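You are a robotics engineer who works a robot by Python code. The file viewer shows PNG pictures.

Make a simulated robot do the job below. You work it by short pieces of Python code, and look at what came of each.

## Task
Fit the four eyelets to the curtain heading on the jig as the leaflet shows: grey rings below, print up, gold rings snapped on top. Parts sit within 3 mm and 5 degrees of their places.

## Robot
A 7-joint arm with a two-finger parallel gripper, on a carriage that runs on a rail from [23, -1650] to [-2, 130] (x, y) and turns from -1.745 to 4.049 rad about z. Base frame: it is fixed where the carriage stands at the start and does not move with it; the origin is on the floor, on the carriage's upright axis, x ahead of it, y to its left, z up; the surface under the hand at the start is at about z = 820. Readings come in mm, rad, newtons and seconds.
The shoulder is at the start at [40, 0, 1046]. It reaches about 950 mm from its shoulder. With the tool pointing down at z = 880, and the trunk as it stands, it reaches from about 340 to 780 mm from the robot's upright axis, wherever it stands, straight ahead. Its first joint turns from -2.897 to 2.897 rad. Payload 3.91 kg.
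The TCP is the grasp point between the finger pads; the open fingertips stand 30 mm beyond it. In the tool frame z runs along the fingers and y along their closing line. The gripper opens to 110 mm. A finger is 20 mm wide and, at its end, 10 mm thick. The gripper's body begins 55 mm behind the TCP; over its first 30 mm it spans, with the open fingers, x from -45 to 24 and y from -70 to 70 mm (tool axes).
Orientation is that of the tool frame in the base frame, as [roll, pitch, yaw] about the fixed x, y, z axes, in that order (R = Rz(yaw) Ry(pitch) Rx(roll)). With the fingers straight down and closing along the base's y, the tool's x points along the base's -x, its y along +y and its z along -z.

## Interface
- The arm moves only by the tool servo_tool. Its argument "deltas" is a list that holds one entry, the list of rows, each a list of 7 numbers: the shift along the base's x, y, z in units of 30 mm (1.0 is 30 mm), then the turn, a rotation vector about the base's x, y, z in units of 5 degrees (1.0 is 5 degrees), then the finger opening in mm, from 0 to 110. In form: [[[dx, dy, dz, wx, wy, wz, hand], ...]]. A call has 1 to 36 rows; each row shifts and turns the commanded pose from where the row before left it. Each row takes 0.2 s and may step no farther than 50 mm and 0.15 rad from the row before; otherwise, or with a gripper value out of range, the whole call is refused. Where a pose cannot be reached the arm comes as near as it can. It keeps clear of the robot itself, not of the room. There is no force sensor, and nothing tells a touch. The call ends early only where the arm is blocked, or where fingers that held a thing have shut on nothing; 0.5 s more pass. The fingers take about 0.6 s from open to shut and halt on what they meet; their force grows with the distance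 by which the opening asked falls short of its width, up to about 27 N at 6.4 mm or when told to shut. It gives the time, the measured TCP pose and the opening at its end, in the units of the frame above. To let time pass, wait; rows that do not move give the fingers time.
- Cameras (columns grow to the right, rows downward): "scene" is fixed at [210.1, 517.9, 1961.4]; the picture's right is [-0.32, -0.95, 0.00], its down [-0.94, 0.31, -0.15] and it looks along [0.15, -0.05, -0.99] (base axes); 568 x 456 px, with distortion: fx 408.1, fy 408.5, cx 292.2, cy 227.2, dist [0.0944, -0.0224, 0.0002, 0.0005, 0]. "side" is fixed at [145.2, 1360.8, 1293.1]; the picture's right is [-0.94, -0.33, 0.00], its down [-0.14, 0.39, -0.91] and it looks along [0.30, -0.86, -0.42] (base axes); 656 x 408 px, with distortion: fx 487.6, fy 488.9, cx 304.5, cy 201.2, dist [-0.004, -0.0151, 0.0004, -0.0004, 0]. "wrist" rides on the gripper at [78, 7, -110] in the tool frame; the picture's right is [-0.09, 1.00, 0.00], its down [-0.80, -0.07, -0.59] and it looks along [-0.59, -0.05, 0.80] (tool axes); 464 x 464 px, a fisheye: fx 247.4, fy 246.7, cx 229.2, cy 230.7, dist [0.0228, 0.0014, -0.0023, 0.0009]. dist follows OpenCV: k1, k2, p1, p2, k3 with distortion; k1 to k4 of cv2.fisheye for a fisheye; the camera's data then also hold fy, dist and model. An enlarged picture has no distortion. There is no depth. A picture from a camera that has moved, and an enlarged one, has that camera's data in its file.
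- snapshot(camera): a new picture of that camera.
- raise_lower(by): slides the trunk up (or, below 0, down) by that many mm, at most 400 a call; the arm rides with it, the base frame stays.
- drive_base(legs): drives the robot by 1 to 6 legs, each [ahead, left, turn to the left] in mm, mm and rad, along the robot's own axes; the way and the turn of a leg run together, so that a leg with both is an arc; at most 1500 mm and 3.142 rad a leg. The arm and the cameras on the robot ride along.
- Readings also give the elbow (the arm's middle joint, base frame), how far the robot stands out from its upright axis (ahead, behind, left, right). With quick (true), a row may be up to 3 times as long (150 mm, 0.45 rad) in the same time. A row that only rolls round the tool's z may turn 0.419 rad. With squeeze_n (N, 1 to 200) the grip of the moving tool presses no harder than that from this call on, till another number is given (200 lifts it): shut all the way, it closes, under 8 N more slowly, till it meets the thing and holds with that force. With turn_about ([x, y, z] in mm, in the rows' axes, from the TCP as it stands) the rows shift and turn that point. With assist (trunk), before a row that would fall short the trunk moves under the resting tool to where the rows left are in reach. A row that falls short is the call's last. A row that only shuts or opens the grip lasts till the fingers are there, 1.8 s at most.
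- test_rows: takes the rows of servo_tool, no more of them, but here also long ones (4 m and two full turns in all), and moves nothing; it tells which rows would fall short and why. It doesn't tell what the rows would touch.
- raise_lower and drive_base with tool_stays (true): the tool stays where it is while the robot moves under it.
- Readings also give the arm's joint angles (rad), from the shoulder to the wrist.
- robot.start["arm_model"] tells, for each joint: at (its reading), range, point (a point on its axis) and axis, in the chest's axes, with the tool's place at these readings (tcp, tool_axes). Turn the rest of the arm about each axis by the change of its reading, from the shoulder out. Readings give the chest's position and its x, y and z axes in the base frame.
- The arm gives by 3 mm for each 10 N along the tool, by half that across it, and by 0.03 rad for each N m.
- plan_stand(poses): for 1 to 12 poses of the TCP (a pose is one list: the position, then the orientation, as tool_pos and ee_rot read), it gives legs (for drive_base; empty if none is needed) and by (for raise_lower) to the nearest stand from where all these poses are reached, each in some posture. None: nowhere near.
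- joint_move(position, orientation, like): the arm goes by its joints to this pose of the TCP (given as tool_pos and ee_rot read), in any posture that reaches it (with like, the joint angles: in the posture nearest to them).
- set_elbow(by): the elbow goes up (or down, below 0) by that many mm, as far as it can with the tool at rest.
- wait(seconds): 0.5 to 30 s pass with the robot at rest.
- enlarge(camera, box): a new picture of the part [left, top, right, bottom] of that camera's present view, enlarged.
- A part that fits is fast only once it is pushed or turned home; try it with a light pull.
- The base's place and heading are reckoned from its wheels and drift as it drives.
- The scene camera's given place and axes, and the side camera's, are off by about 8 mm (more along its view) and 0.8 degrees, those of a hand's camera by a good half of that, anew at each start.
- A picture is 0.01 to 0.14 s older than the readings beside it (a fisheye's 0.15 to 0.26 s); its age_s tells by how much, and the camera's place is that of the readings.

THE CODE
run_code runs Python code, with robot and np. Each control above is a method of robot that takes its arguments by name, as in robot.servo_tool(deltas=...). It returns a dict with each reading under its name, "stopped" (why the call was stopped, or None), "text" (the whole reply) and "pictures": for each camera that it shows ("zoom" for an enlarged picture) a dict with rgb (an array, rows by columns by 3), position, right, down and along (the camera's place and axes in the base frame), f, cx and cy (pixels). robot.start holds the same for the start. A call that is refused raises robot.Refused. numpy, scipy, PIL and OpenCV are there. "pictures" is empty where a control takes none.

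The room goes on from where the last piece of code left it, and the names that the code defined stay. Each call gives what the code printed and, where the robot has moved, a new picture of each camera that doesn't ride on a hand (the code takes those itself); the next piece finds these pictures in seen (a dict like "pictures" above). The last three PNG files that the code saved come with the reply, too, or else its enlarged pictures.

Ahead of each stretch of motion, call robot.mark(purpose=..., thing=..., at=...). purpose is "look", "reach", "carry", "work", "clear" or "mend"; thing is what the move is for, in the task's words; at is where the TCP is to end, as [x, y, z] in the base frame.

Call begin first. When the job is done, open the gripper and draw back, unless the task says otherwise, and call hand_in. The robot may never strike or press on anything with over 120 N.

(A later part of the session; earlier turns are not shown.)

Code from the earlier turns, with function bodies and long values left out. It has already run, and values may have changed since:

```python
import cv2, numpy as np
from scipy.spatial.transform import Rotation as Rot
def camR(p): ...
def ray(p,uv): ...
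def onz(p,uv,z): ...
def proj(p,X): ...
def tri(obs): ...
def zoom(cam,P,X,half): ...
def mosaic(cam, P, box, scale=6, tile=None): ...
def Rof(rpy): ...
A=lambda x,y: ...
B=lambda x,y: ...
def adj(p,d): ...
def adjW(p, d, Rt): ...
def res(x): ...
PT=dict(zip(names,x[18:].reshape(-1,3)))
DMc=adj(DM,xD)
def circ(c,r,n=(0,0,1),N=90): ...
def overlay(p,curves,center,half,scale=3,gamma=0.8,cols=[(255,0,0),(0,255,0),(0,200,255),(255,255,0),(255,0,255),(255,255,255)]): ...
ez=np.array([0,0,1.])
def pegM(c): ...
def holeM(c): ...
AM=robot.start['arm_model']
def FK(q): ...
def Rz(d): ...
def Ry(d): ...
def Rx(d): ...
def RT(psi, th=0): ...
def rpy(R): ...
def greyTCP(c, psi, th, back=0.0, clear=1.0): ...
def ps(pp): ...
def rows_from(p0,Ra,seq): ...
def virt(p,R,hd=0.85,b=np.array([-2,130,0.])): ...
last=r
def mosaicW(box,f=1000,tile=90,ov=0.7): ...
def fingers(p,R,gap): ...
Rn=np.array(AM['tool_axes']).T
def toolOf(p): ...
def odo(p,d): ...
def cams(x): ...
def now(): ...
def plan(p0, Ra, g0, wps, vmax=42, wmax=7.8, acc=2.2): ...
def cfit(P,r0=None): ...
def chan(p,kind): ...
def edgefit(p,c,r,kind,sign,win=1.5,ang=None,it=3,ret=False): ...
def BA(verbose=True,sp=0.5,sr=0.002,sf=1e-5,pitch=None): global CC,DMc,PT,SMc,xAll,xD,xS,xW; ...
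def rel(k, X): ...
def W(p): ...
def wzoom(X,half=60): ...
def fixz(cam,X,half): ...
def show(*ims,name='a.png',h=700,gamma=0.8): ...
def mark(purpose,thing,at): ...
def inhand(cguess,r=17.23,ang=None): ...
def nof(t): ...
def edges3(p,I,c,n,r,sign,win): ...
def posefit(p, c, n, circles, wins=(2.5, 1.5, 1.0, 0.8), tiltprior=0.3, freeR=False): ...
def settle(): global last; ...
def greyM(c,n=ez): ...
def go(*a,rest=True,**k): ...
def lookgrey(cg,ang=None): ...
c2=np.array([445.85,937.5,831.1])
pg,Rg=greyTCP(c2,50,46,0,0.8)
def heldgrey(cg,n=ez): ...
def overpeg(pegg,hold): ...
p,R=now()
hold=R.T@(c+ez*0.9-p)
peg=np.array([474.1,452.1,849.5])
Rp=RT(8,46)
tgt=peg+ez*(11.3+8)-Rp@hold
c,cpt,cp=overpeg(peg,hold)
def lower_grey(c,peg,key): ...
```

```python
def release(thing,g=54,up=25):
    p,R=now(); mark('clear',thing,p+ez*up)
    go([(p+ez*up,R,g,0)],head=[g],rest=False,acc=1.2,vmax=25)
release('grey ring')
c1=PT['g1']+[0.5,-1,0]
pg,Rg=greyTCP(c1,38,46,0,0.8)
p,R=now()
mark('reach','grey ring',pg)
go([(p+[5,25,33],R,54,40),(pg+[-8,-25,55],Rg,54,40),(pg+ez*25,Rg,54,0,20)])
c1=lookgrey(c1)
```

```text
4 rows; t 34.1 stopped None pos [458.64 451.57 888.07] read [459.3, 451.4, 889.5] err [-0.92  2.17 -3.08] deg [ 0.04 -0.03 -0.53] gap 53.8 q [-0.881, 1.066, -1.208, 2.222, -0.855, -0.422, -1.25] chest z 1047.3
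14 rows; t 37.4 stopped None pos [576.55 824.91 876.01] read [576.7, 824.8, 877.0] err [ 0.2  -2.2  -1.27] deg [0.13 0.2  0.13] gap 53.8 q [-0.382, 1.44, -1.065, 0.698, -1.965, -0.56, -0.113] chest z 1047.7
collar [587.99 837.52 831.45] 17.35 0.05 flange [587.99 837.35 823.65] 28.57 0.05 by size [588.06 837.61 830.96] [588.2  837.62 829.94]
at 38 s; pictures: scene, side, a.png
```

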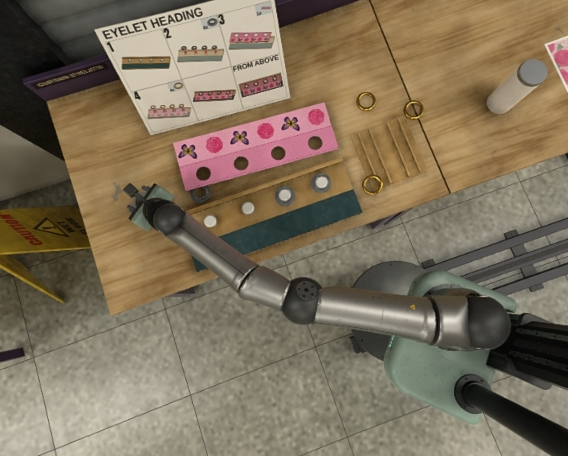

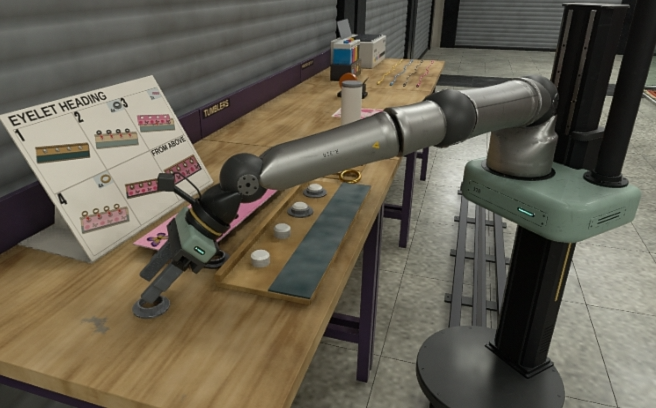

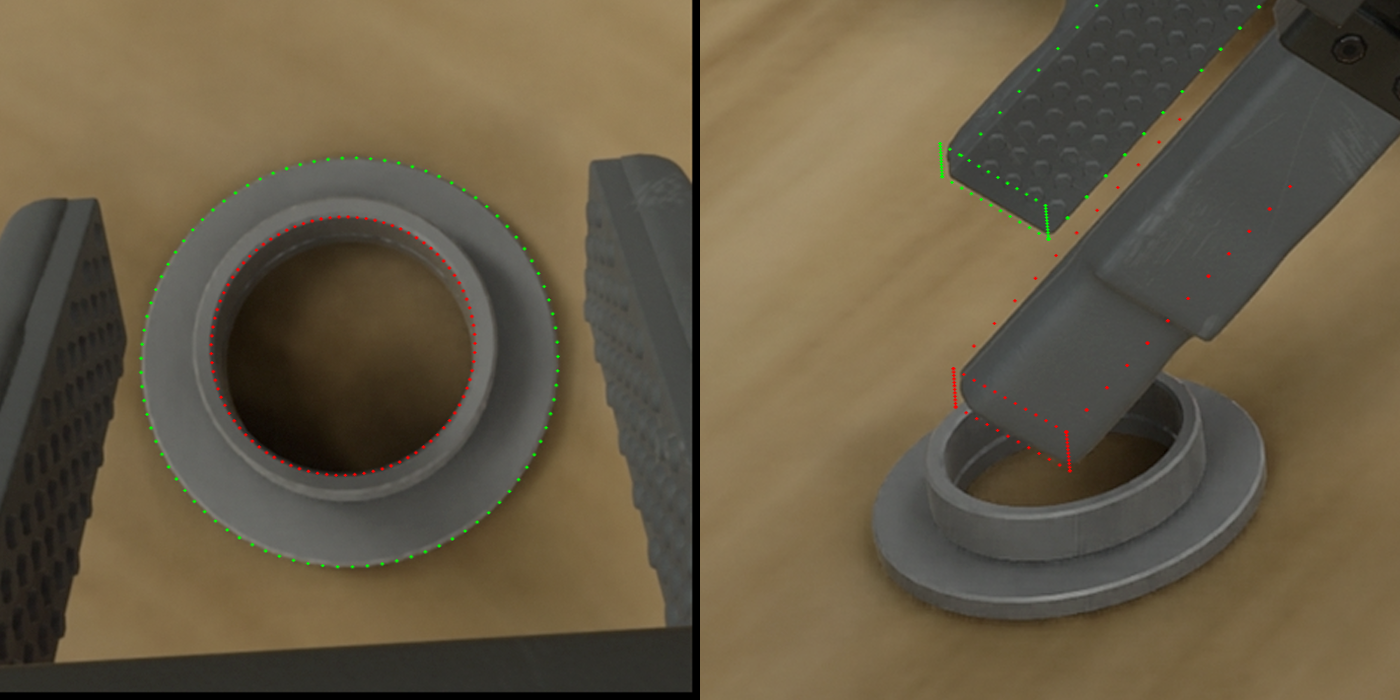

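```python
c1=np.array([588.05,837.5,830.7]); pg,Rg=greyTCP(c1,38,46,0,0.8)
go([(pg,Rg,54,0)],tail=[0],vmax=12)
c,hold=heldgrey(c1); print(last['finger_gap'])
```

```text
6 rows; t 40.1 stopped None pos [577.19 827.77 852.96] read [577.5, 828.2, 854.2] err [ 0.67 -0.72  1.42] deg [-0.09 -0.28  0.02] gap 39.6 q [-0.368, 1.489, -1.077, 0.651, -1.969, -0.541, -0.075] chest z 1047.7
ring [588.42 836.28 829.43] [-0.005, -0.034, 0.999] 0.0 hold [-7.25  0.07 26.42]
39.6
at 41 s; pictures: scene, side, a.png
```

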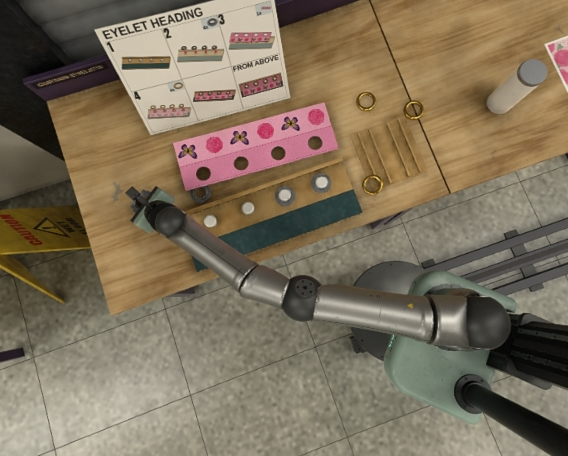

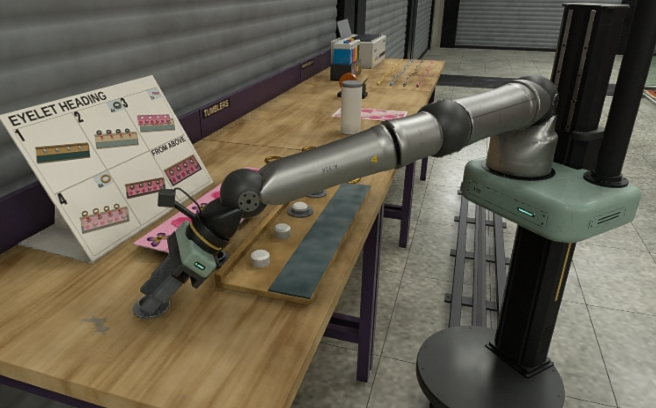

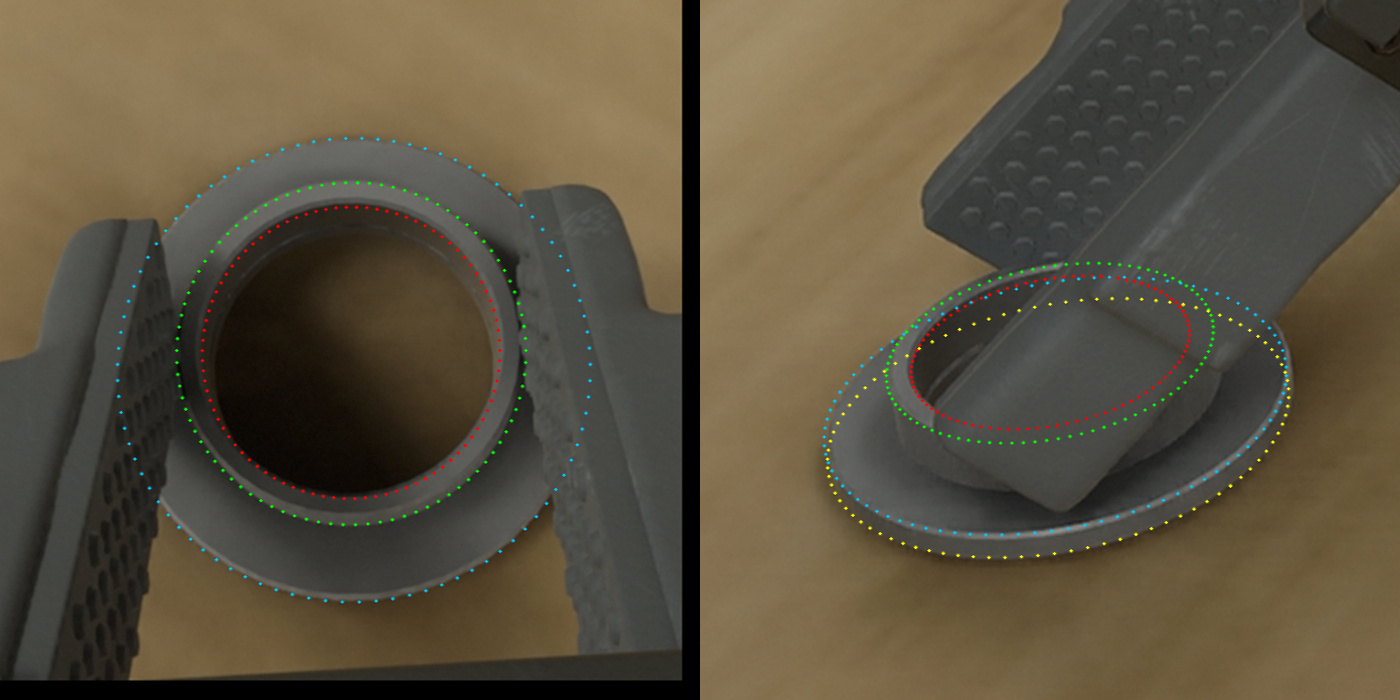

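```python
Ch=np.array(last['chest axes']).T; Cp=np.array(last['chest position'])
AX=[np.array(a)/np.linalg.norm(a) for a in AM['axis']];PP=[np.array(a) for a in AM['point']];RG=np.array(AM['range'])
def FKJ(q):
    R=Ch.copy();t=Cp.copy();ps=[];ax=[]
    for i in range(7):
        ps.append(R@PP[i]+t);ax.append(R@AX[i])
        Ri=cv2.Rodrigues(AX[i]*(q[i]-AM['at'][i]))[0]; t=R@(PP[i]-Ri@PP[i])+t;R=R@Ri
    p=R@np.array(AM['tcp'])+t
    J=np.array([np.r_[np.cross(a,p-o)/1000,a] for a,o in zip(ax,ps)]).T
    return p,R@Rn,J
def sim(q,seq,k=0.0,qref=None):
    q=np.array(q,float);p0,Ra,_=FKJ(q)
    for p1,R1,g in seq:
        w=Rot.from_matrix(R1@Ra.T).as_rotvec()
        for t in (.25,.5,.75,1,1):
            p,R,J=FKJ(q);e=np.r_[(p0+(p1-p0)*t-p)/1000,Rot.from_matrix(cv2.Rodrigues(w*t)[0]@Ra@R.T).as_rotvec()]
            Ji=J.T@np.linalg.inv(J@J.T+1e-5*np.eye(6)); q=q+Ji@e
            if k: q=q+(np.eye(7)-Ji@J)@(qref-q)*k
        p0,Ra=p1,R1
    return q
qa=[-0.18,1.375,0.396,0.592,-0.976,0.522,-2.381];pa,Ra,_=FKJ(qa);tg=np.array([460,450,889.])
sq_=plan(pa,Ra,0,[(pa+[-4,-8,58],Ra,0,40),(tg+[-3,20,28],RT(8,46),0,40),(tg,RT(8,46),0,0,20)])
for k in (0,0.005,0.02): print(k,sim(qa,sq_,k,RG.mean(1)),sim(qa,sq_,k,np.array(AM['at'])))
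print('seen [-0.874, 1.077, -1.215, 2.224, -0.855, -0.445, -1.255]')
qa=[-0.881,1.066,-1.208,2.222,-0.855,-0.422,-1.25];pa,Ra,_=FKJ(qa)
sq_=plan(pa,Ra,0,[(pa+[5,25,33],Ra,54,40),(pg+[-8,-25,55],Rg,54,40),(pg+ez*25,Rg,54,0,20)])
for k in (0,0.005,0.02): print(k,sim(qa,sq_,k,RG.mean(1)),sim(qa,sq_,k,np.array(AM['at'])))
print('seen [-0.382, 1.44, -1.065, 0.698, -1.965, -0.56, -0.113]')
```

```text
0 [-0.19  0.57 -0.31  2.23 -2.31  0.42 -0.21] [-0.19  0.57 -0.31  2.23 -2.31  0.42 -0.21]
0.005 [-0.87  1.05 -1.19  2.23 -0.83 -0.41 -1.3 ] [-0.87  1.05 -1.19  2.23 -0.82 -0.41 -1.3 ]
0.02 [-0.85  1.   -1.15  2.23 -0.76 -0.38 -1.39] [ 0.1   0.54  0.02  2.23 -2.19  0.54 -0.43]
seen [-0.874, 1.077, -1.215, 2.224, -0.855, -0.445, -1.255]
0 [ 0.03  1.31  0.39  0.67 -1.    0.53 -2.33] [ 0.03  1.31  0.39  0.67 -1.    0.53 -2.33]
0.005 [ 0.02  1.3   0.36  0.67 -0.95  0.52 -2.35] [ 0.02  1.3   0.37  0.67 -0.96  0.52 -2.34]
0.02 [-0.    1.3   0.29  0.67 -0.86  0.5  -2.38] [ 0.01  1.3   0.33  0.67 -0.92  0.51 -2.36]
seen [-0.382, 1.44, -1.065, 0.698, -1.965, -0.56, -0.113]
at 41 s; pictures: none, as the robot has not moved
```

```python
p,R=now(); hold=R.T@(c+ez*1.0-p)
peg=np.array([472.6,561.3,849.5])
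for psi2 in (8,20,30):
  Rp=RT(psi2,46); tgt=peg+ez*(11.3+8)-Rp@hold
  p4g,R4=greyTCP(PT['g4'],-3,21,8); p4s,_=greyTCP([555,738,834],-3,21,8); p1g,R1g=greyTCP(PT['p1']-ez*7.7,10,21,8)
  base=[(p+ez*58,R,0),(tgt+ez*28,Rp,0),(tgt-ez*26,Rp,0),(tgt+ez*10,Rp,0),(p4g+ez*50,R4,0),(p4g,R4,0),(p4s,R4,0),(p4s+ez*45,R4,0),(p1g+ez*35,R1g,0),(p1g,R1g,0),(p1g+ez*40,R1g,0)]
  hp=np.array([598,486,866.]);jp=np.array([472,507,885.])
  for nm,mid in (('cw',-90),('ccw',90)):
    s_=base+[(hp+ez*40,RT(-3),0),(hp,RT(-3),0),(hp+[-100,0,100],RT(-3),0),(np.array([450,500,970]),RT(mid),0),(jp+ez*60,RT(180.8),0),(jp,RT(180.8),0),(np.array([665,136,900]),RT(180),0),(np.array([423,207,900]),RT(180),0),(np.array([470,672,900]),RT(180),0)]
    print(psi2,nm,robot.test_rows(deltas=[rows_from(p,R,s_)])['text'])
```

```text
8 cw would fall short: row 20 (row 20: joint 7 at its end (1 is at the shoulder); short by 147.0 mm and 0.0 rad; another posture of the arm reaches the last pose; with assist the robot looks for a place from which the rows are in reach)
8 ccw would fall short: row 18, 19, 20 (row 18: joint 5, 7 at its end (1 is at the shoulder); short by 242.0 mm and 0.0 rad; another posture of the arm reaches the last pose; with assist the robot looks for a place from which the rows are in reach)
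20 cw every row is in reach
20 ccw would fall short: row 18, 19, 20 (row 18: joint 5, 7 at its end (1 is at the shoulder); short by 242.0 mm and 0.0 rad; another posture of the arm reaches the last pose; with assist the robot looks for a place from which the rows are in reach)
30 cw every row is in reach
30 ccw would fall short: row 18, 19, 20 (row 18: joint 5, 7 at its end (1 is at the shoulder); short by 232.0 mm and 0.017 rad; another posture of the arm reaches the last pose; with assist the robot looks for a place from which the rows are in reach)
at 41 s; pictures: scene, side
```

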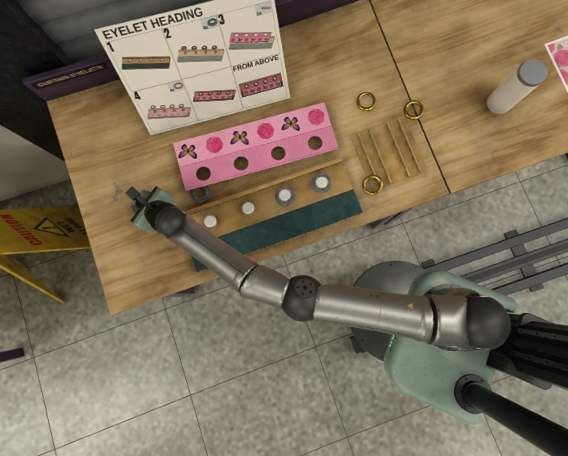

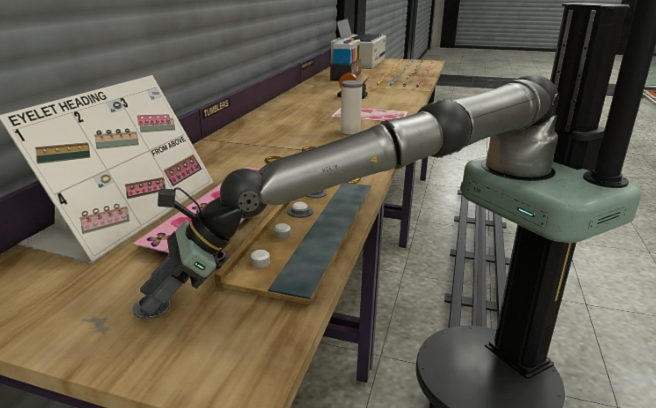

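```python
Rp=RT(28,46); tgt=peg+ez*(11.3+9)-Rp@hold
mark('carry','grey ring',peg-ez*7.5-Rp@hold)
go([(p+[-4,-6,60],R,0,35),(tgt+[6,20,28],Rp,0,40),(tgt,Rp,0,0,20)])
c,cpt,cp=overpeg(peg,hold)
```

```text
12 rows; t 43.5 stopped None pos [457.13 556.06 892.46] read [458.5, 555.6, 893.3] err [-3.1   1.26  0.09] deg [-0.01  0.16  0.13] gap 39.6 q [-0.805, 0.967, -1.061, 2.058, -0.826, -0.463, -1.562] chest z 1047.7
ring [469.49 562.94 869.92] [0.005, -0.016, 1.0] 0.05 hold [-6.23  0.02 25.65]
peg side [470.75 562.37 845.5 ] 16.884887042075135 0.042852172726501436
peg top [(array([470.8 , 562.31, 849.5 ]), np.float64(12.841186195937851), np.float64(0.02839226076796386)), (array([471.57, 562.24, 849.5 ]), np.float64(15.013988550462305), np.float64(0.15078099328047667))]
at 44 s; pictures: scene, side, a.png
```

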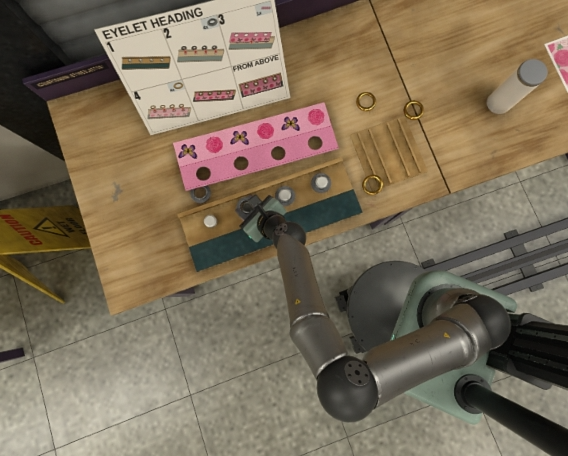

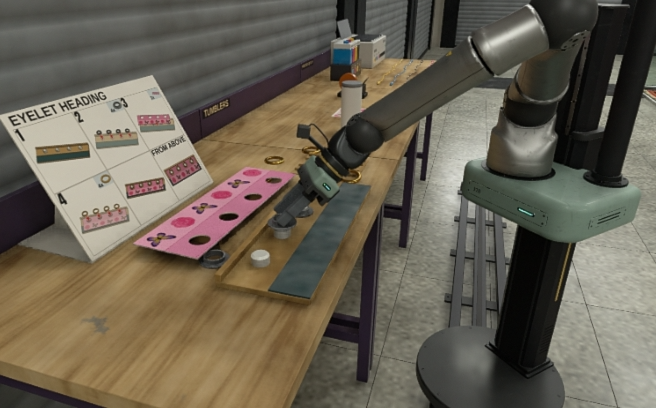

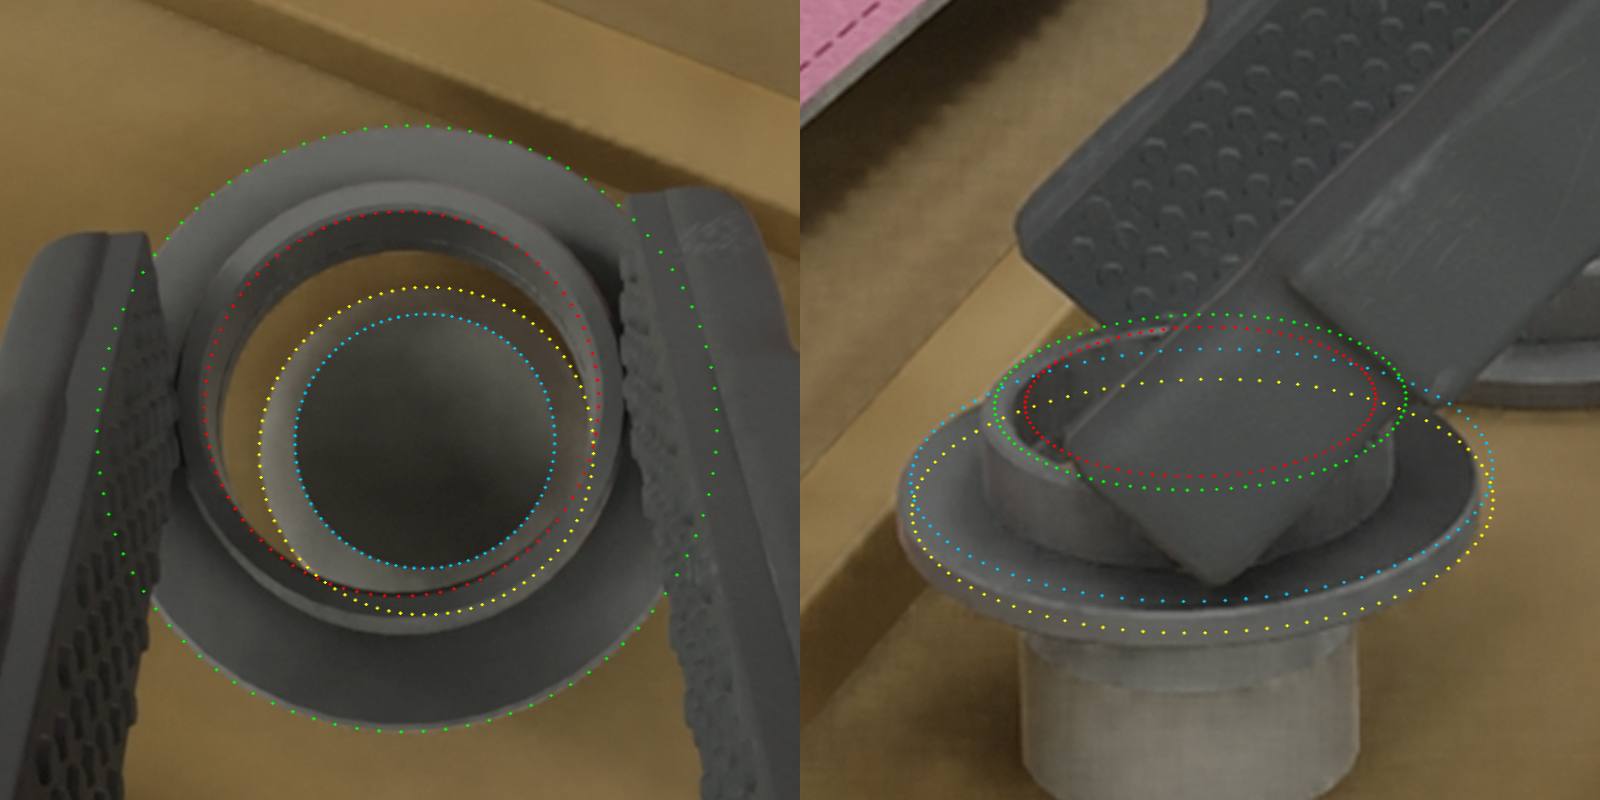

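```python
lower_grey(c,np.array([470.8,562.35,848.9]),'p2')
p,R=now()
for nm,Rm in (('a',RT(28,46)),('b',RT(28,30)),('c',RT(5,42))):
    base=[(p+ez*25,R,0),(p+[20,20,58],Rm,0),(p4g+[-15,0,45],R4,0),(p4g,R4,0),(p4s,R4,0),(p4s+ez*45,R4,0),(p1g+ez*35,R1g,0),(p1g,R1g,0),(p1g+ez*40,R1g,0)]
    s_=base+[(hp+ez*40,RT(-3),0),(hp,RT(-3),0),(hp+[-100,0,100],RT(-3),0),(np.array([450,500,970]),RT(-90),0),(jp+ez*60,RT(180.8),0),(jp,RT(180.8),0),(np.array([665,136,900]),RT(180),0),(np.array([423,207,900]),RT(180),0),(np.array([470,672,900]),RT(180),0),(np.array([470,672,900]),RT(90),0)]
    print(nm,robot.test_rows(deltas=[rows_from(p,R,s_)])['text'])
```

```text
7 rows; t 45.5 stopped None pos [460.42 554.89 865.95] read [459.7, 554.5, 865.3] err [ 2.01 -0.81  2.11] deg [ 0.13 -0.15  0.04] gap 39.6 q [-0.798, 1.049, -1.052, 2.053, -0.74, -0.511, -1.585] chest z 1047.7
a every row is in reach
b every row is in reach
c every row is in reach
at 46 s; pictures: scene, side, a.png
```

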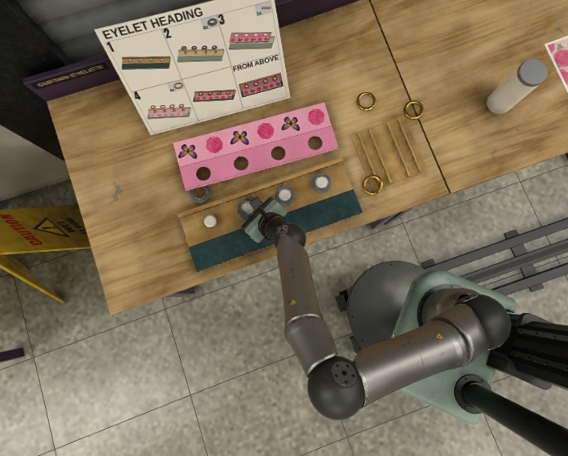

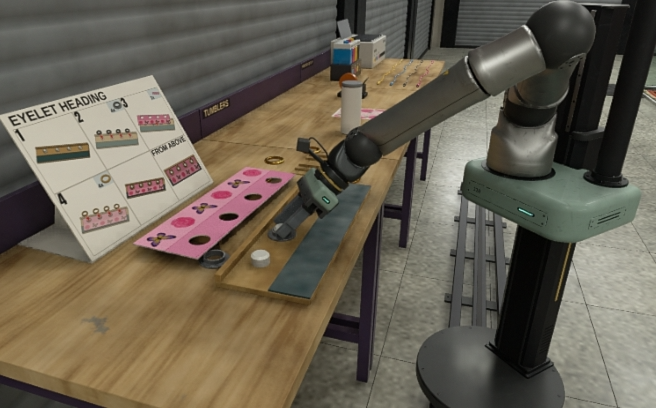

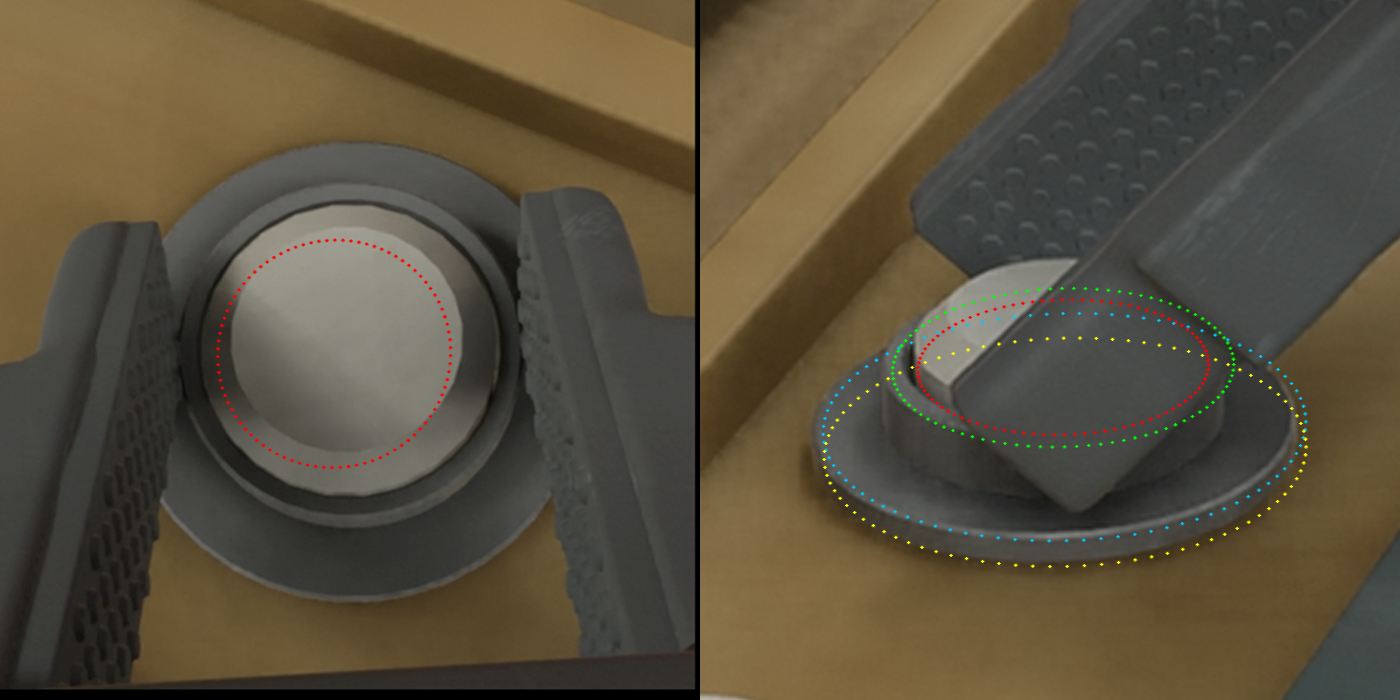

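```python
release('grey ring')
c4=PT['g4']+[0.8,-0.7,-0.4]
pg,Rg=greyTCP(c4,-3,21,7.5,0.8)
p,R=now()
mark('reach','grey ring',pg)
go([(p+[18,20,28],RT(26,34),54,30),(pg-Rg[:,2]*58,Rg,54,25),(pg-Rg[:,2]*28,Rg,54,0,20)])
WM5=mosaicW([90,60,370,280],f=900,tile=100); w5=W(WM5)
def ortho(p,x0,x1,y0,y1,z,s=5,gamma=0.75):
    xs=np.arange(x1,x0,-1/s);ys=np.arange(y1,y0,-1/s);Y,X=np.meshgrid(ys,xs)
    uv=proj(p,np.c_[X.ravel(),Y.ravel(),np.full(X.size,z)]).astype(np.float32).reshape(*X.shape,2)
    im=cv2.remap(p['rgb'],uv[...,0],uv[...,1],cv2.INTER_CUBIC);im=(255*(im/255.)**gamma).astype(np.uint8)
    for x in range(int(np.ceil(x0/10))*10,int(x1)+1,10):
        for y in range(int(np.ceil(y0/10))*10,int(y1)+1,10): cv2.circle(im,(int(round((y1-y)*s)),int(round((x1-x)*s))),1,(0,255,255),-1)
        cv2.putText(im,str(x),(2,int((x1-x)*s)+4),0,0.4,(255,255,255))
    for y in range(int(np.ceil(y0/10))*10,int(y1)+1,10): cv2.putText(im,str(y),(int((y1-y)*s)-12,12),0,0.4,(255,255,255))
    return im
ang=np.arange(70,290,3)
c,rr,e=edgefit(w5,c4,17.3,'blue',1,2.5,ang);print(c,rr,e);print(edgefit(w5,c4-ez*7.8,28.6,'sat',1,2.5,ang))
print(edgefit(w5,PT['ho1'],21,'pink',1,2.5),PT['ho1'],PT['g4'])
d=fixz('side',c4+ez*15,55)
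show(ortho(w5,500,640,610,760,841.3),overlay(d,fingers(w5['tp'],w5['tR'],last['finger_gap']),c4+ez*15,175,2))
```

```text
4 rows; t 47.4 stopped None pos [459.38 553.17 888.94] read [460.1, 554.2, 888.7] err [-1.04 -1.72 -1.92] deg [-0.01  0.06  0.01] gap 53.6 q [-0.803, 0.981, -1.063, 2.061, -0.803, -0.476, -1.574] chest z 1047.7
9 rows; t 50.0 stopped None pos [544.35 679.4  881.66] read [544.7, 679.8, 881.5] err [1.26 1.65 0.09] deg [-0.04  0.11  0.09] gap 53.6 q [-0.466, 1.33, -1.169, 0.977, -2.185, -1.066, 0.525] chest z 1047.5
[562.   676.61 831.03] 17.52275371268349 0.12013347639970284
(array([562.09, 676.39, 823.23]), np.float64(28.67784565533651), np.float64(0.026897595782719108))
(array([606.83, 649.7 , 841.55]), np.float64(20.8562880574218), np.float64(0.02791031854338044)) [606.62 651.19 841.55] [561.21 677.46 831.43]
at 50 s; pictures: scene, side, a.png
```

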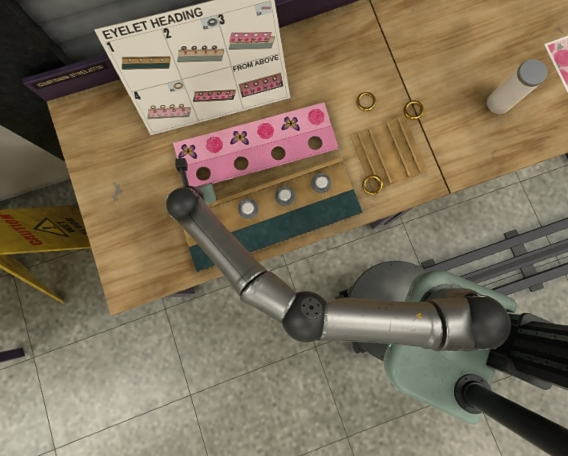

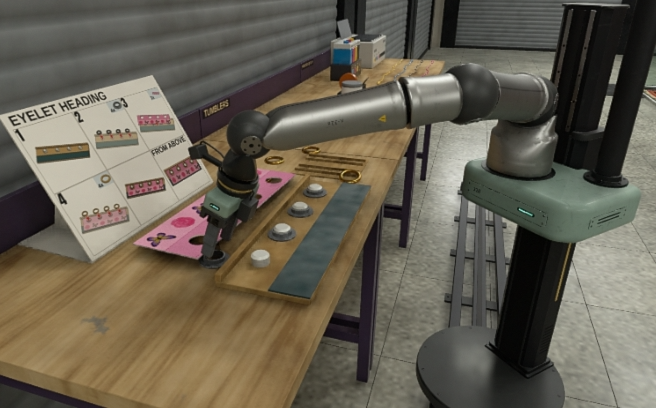

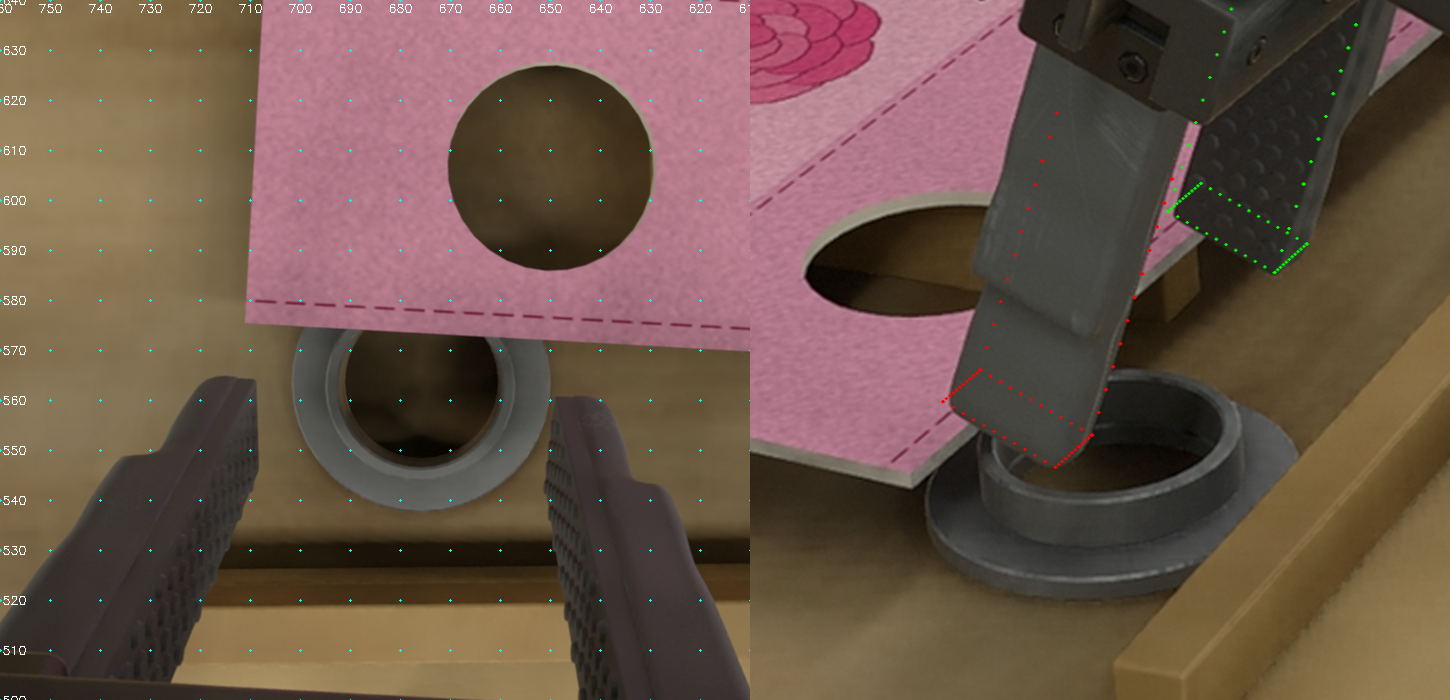

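```python
c4=np.array([562.05,676.5,831.2]); pg,Rg=greyTCP(c4,-3.1,21,6.5,0.6)
go([(pg-Rg[:,2]*20,Rg,54,3),(pg,Rg,54,0)],tail=[0],vmax=10)
c,hold=heldgrey(c4); print(last['finger_gap'])
z=wzoom(PT['ho1'],50);print(edgefit(z,PT['ho1'],21,'pink',1,2.5))
d=fixz('side',PT['ho1'],55);print(edgefit(d,PT['ho1'],21,'pink',1,2.5),edgefit(DMc,PT['ho1'],21,'pink',1,2.5))
```

```text
7 rows; t 52.7 stopped None pos [554.06 676.56 855.46] read [553.8, 678.1, 855.0] err [-0.09 -0.37  0.07] deg [ 0.05  0.09 -0.25] gap 38.6 q [-0.44, 1.372, -1.155, 0.949, -2.169, -1.042, 0.539] chest z 1047.5
ring [559.99 677.19 827.03] [-0.137, 0.033, 0.99] 0.04 hold [-4.62 -0.97 28.67]
38.6
(array([608.12, 648.87, 841.55]), np.float64(20.7978758044897), np.float64(0.02690878169123856))
(array([606.85, 650.42, 841.55]), np.float64(20.93213612508552), np.float64(0.07163951532118773)) (array([606.64, 650.57, 841.55]), np.float64(20.95803310556037), np.float64(0.031568905542902925))
at 53 s; pictures: scene, side, a.png
```

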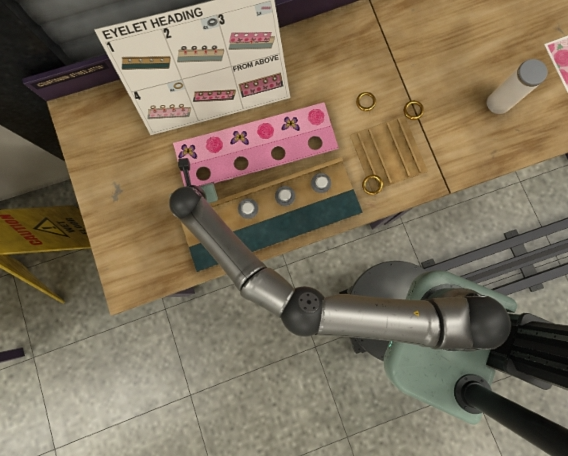

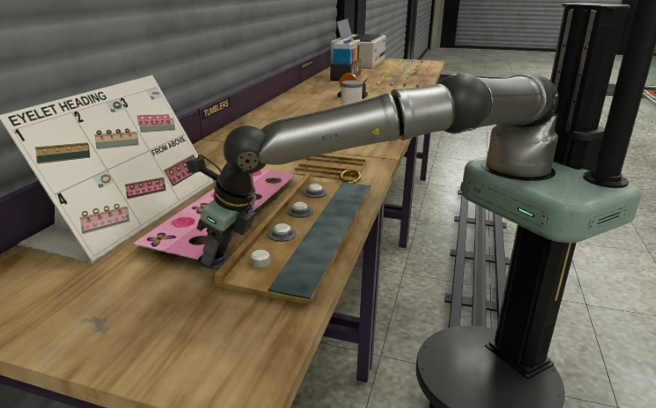

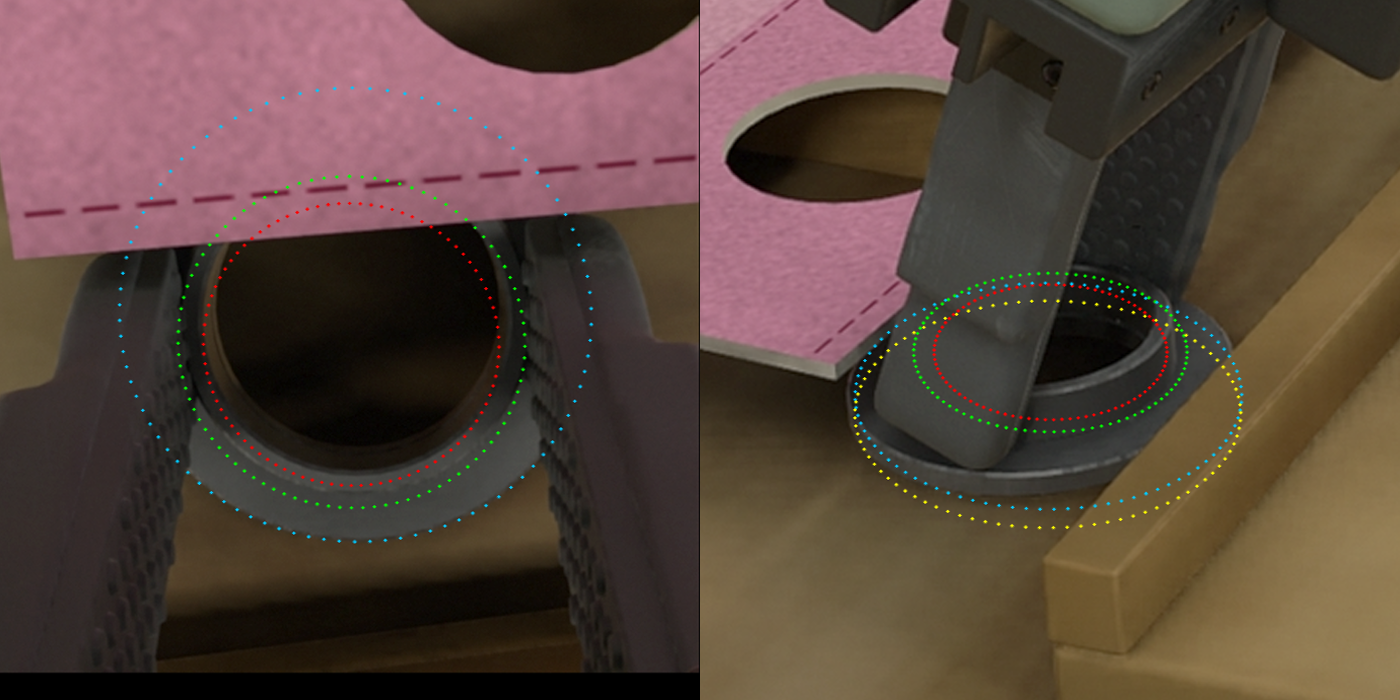

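```python
p,R=now(); hold=Rg.T@(c4+[0.5,0,0.5]-pg)
peg=np.array([470.3,671.6,849.5]); Rp=RT(0,21); tgt=peg+ez*(11.3+9)-Rp@hold
mark('carry','grey ring',peg-ez*7.5-Rp@hold)
go([(p+[-6.5,5,3],R,0,4,10),(p+[-7.5,64,3],R,0,9,20),(p+[-12,62,50],R,0,15,22),(tgt+[6,4,14],Rp,0,14,35),(tgt,Rp,0,0,15)])
c,cpt,cp=overpeg(peg,hold)
```

```text
12 rows; t 56.1 stopped None pos [462.7  671.5  893.98] read [462.6, 673.2, 894.6] err [ 0.81 -0.07  0.49] deg [-0.32  0.04  0.14] gap 38.6 q [-0.705, 1.223, -1.185, 1.316, -2.171, -0.974, 0.414] chest z 1047.5
ring [472.7  671.25 869.85] [0.004, -0.005, 1.0] 0.0 hold [ 0.67  0.06 26.  ]
peg side [470.27 669.95 845.5 ] 16.808178304481686 0.0518758168066924
peg top [(array([470.33, 669.81, 849.5 ]), np.float64(12.851508846865755), np.float64(0.04570597673008692)), (array([468.71, 671.91, 849.5 ]), np.float64(13.6046165695754), np.float64(0.24738689617753984))]
at 57 s; pictures: scene, side, a.png
```

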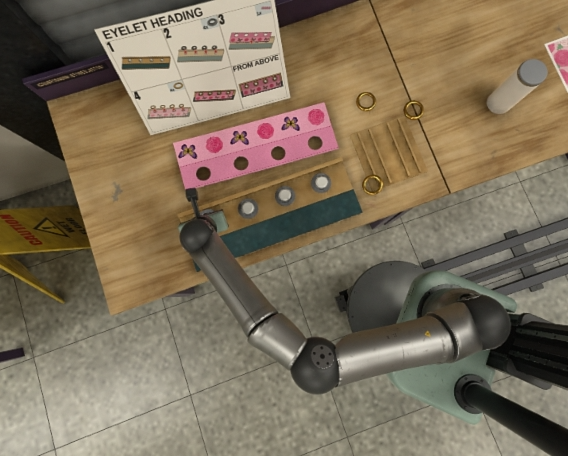

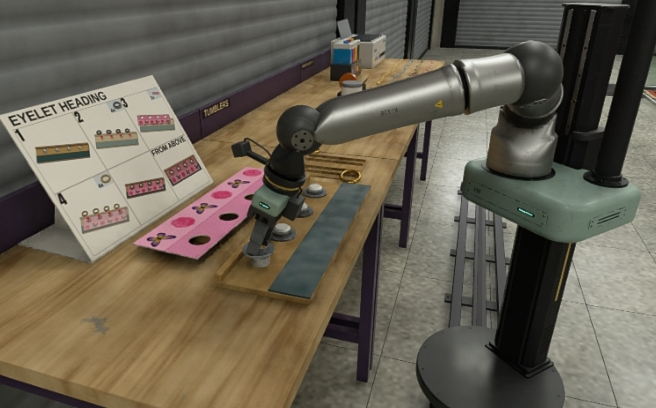

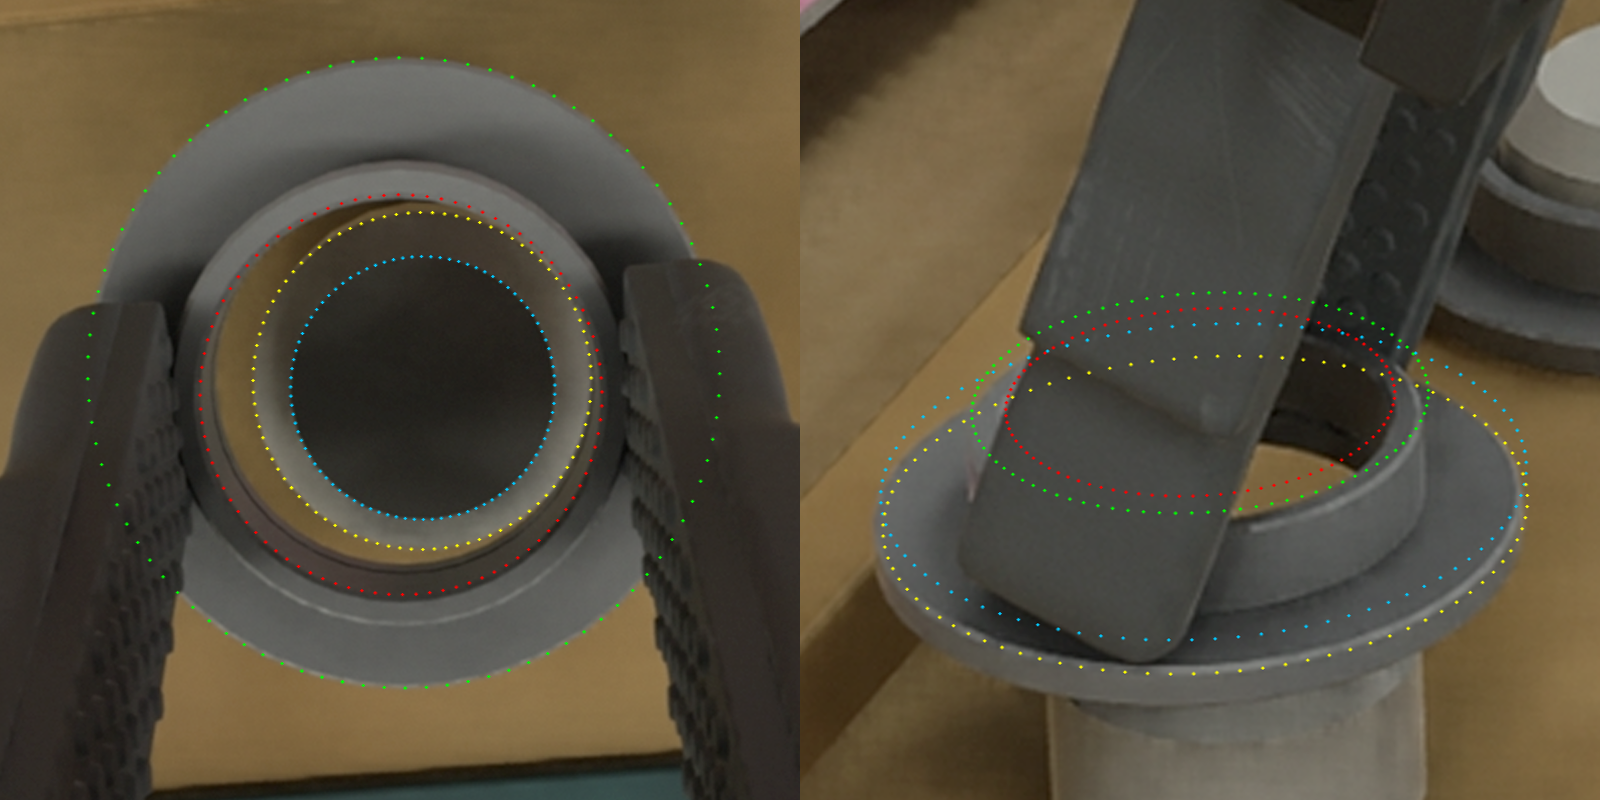

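```python
lower_grey(c,np.array([470.3,669.85,849.4]),'p1')
p,R=now()
for nm,mid in (('cw',-90),('ccw',90)):
    s_=[(p+ez*25,R,0),(p+[15,-15,55],R,0),(hp+ez*45,RT(-3),0),(hp,RT(-3),0),(hp+[-100,0,100],RT(-3),0),(np.array([450,500,970]),RT(mid),0),(jp+ez*60,RT(180.8),0),(jp,RT(180.8,-8),0),(np.array([665,136,900]),RT(180),0),(np.array([423,207,900]),RT(180),0),(np.array([470,672,900]),RT(180),0),(np.array([470,672,900]),RT(90),0)]
    print(nm,robot.test_rows(deltas=[rows_from(p,R,s_)])['text'])
```

```text
7 rows; t 58.3 stopped None pos [459.98 671.   867.09] read [461.1, 671.2, 867.5] err [-0.39  0.98  1.05] deg [ 0.28 -0.05  0.1 ] gap 38.6 q [-0.703, 1.239, -1.138, 1.342, -2.164, -0.911, 0.41] chest z 1046.0
cw would fall short: row 11, 12 (row 11: joint 7 at its end (1 is at the shoulder); short by 149.0 mm and 0.0 rad; another posture of the arm reaches the last pose; with assist the robot looks for a place from which the rows are in reach)
ccw would fall short: row 9, 10, 11 (row 9: joint 5, 7 at its end (1 is at the shoulder); short by 233.0 mm and 0.087 rad; another posture of the arm reaches the last pose; with assist the robot looks for a place from which the rows are in reach)
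at 59 s; pictures: scene, side, a.png
```

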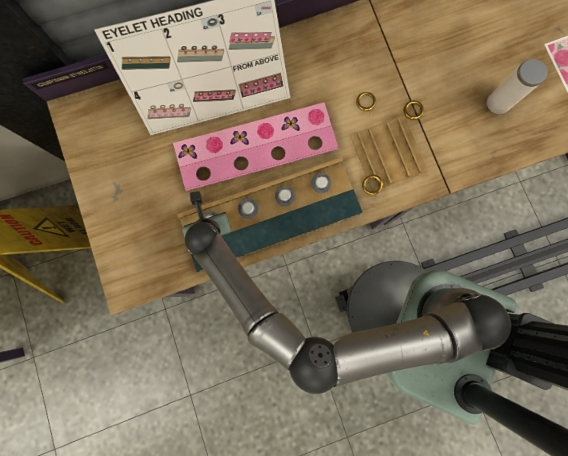

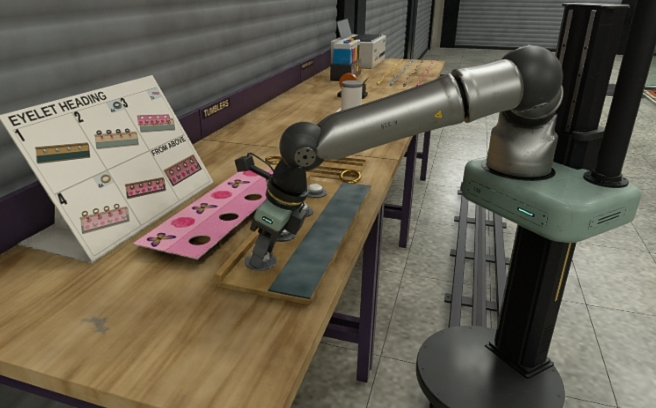

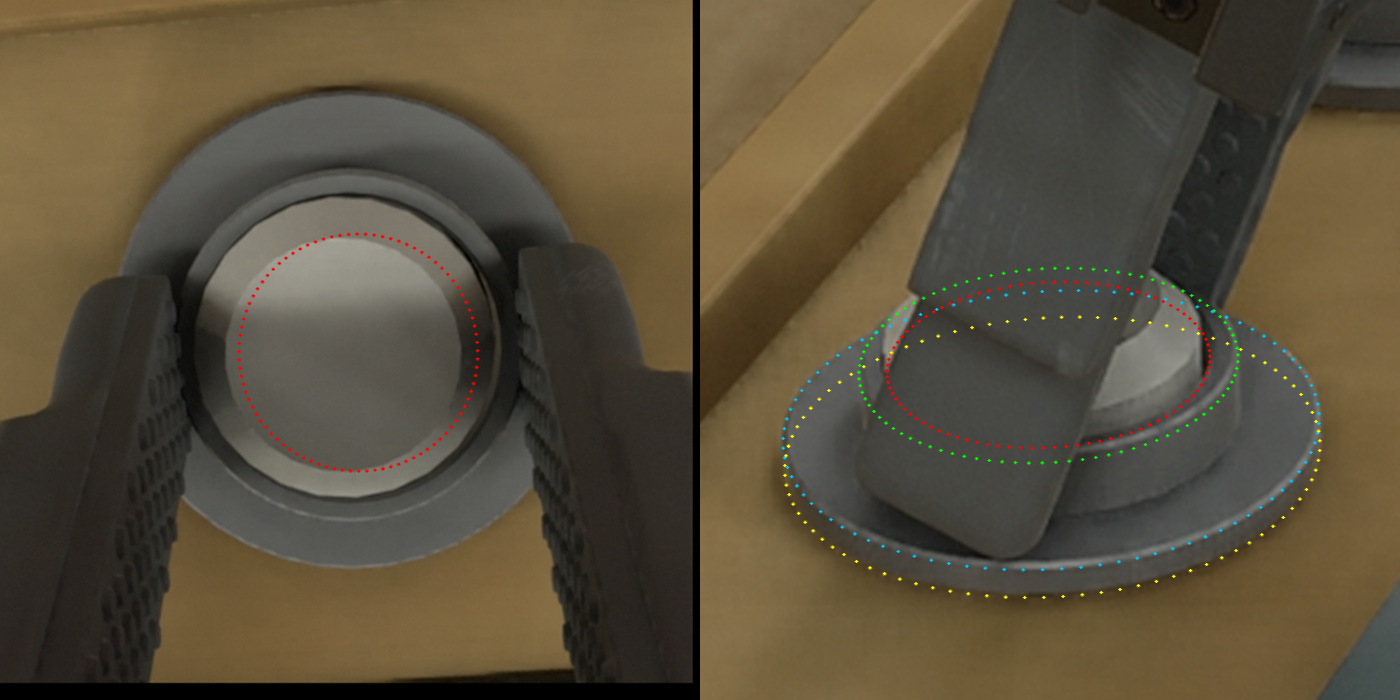

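```python
release('grey ring')
hm=(PT['ho2']+PT['ho3'])/2+[0.8,-1,0]; Rg=RT(-3.0); pg=hm+ez*(30-4.9)
p,R=now()
mark('reach','curtain heading',pg)
go([(p+[14,-16,24],RT(0,18),62,20),(pg+[-8,12,48],Rg,92,25),(pg+ez*18,Rg,92,0,18)])
WM6=mosaicW([70,80,390,280],f=900,tile=100); w6=W(WM6)
hs=[]
for k in ('ho1','ho2','ho3','ho4'):
    z=wzoom(PT[k],45); c,rr,e=edgefit(z,PT[k],21,'pink',1,3); hs.append(c); print(k,c,rr,e,PT[k])
hs=np.array(hs); print('pitch',np.linalg.norm(np.diff(hs,axis=0),axis=1),'yaw',np.degrees(np.arctan2(-(hs[0,0]-hs[3,0]),hs[0,1]-hs[3,1])),np.degrees(rpy(w6['tR'])),w6['tp'])
d=fixz('side',hm+ez*10,55)
show(ortho(w6,550,680,390,580,841.3),overlay(d,fingers(w6['tp'],w6['tR'],last['finger_gap']),hm+ez*10,175,2))
```

```text
4 rows; t 60.2 stopped None pos [459.63 670.52 891.51] read [459.9, 670.9, 892.4] err [-0.35 -0.53 -0.56] deg [ 0.01  0.07 -0.06] gap 53.8 q [-0.71, 1.208, -1.164, 1.337, -2.187, -0.948, 0.415] chest z 1045.8
10 rows; t 62.5 stopped None pos [598.87 487.2  883.71] read [600.9, 486.4, 884.0] err [-0.1   1.71 -0.93] deg [-0.11  0.1   0.12] gap 90.5 q [-0.15, 1.185, -1.019, 1.14, -2.176, -1.283, 0.096] chest z 1045.8
ho1 [608.28 648.2  841.55] 20.968348372107414 0.03348844010516672 [606.62 651.19 841.55]
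ho2 [601.82 538.48 841.55] 20.999374655015373 0.02974380576256941 [601.06 541.18 841.55]
ho3 [595.56 429.31 841.54] 20.91168920835466 0.033693922272791 [595.28 431.79 841.54]
ho4 [589.31 320.59 841.48] 20.758148868941337 0.06957514209922167 [589.51 321.8  841.48]
pitch [109.9  109.35 108.9 ] yaw -3.312804949070345 [179.92  -0.1   -2.92] [600.25 486.2  884.95]
at 63 s; pictures: scene, side, a.png
```

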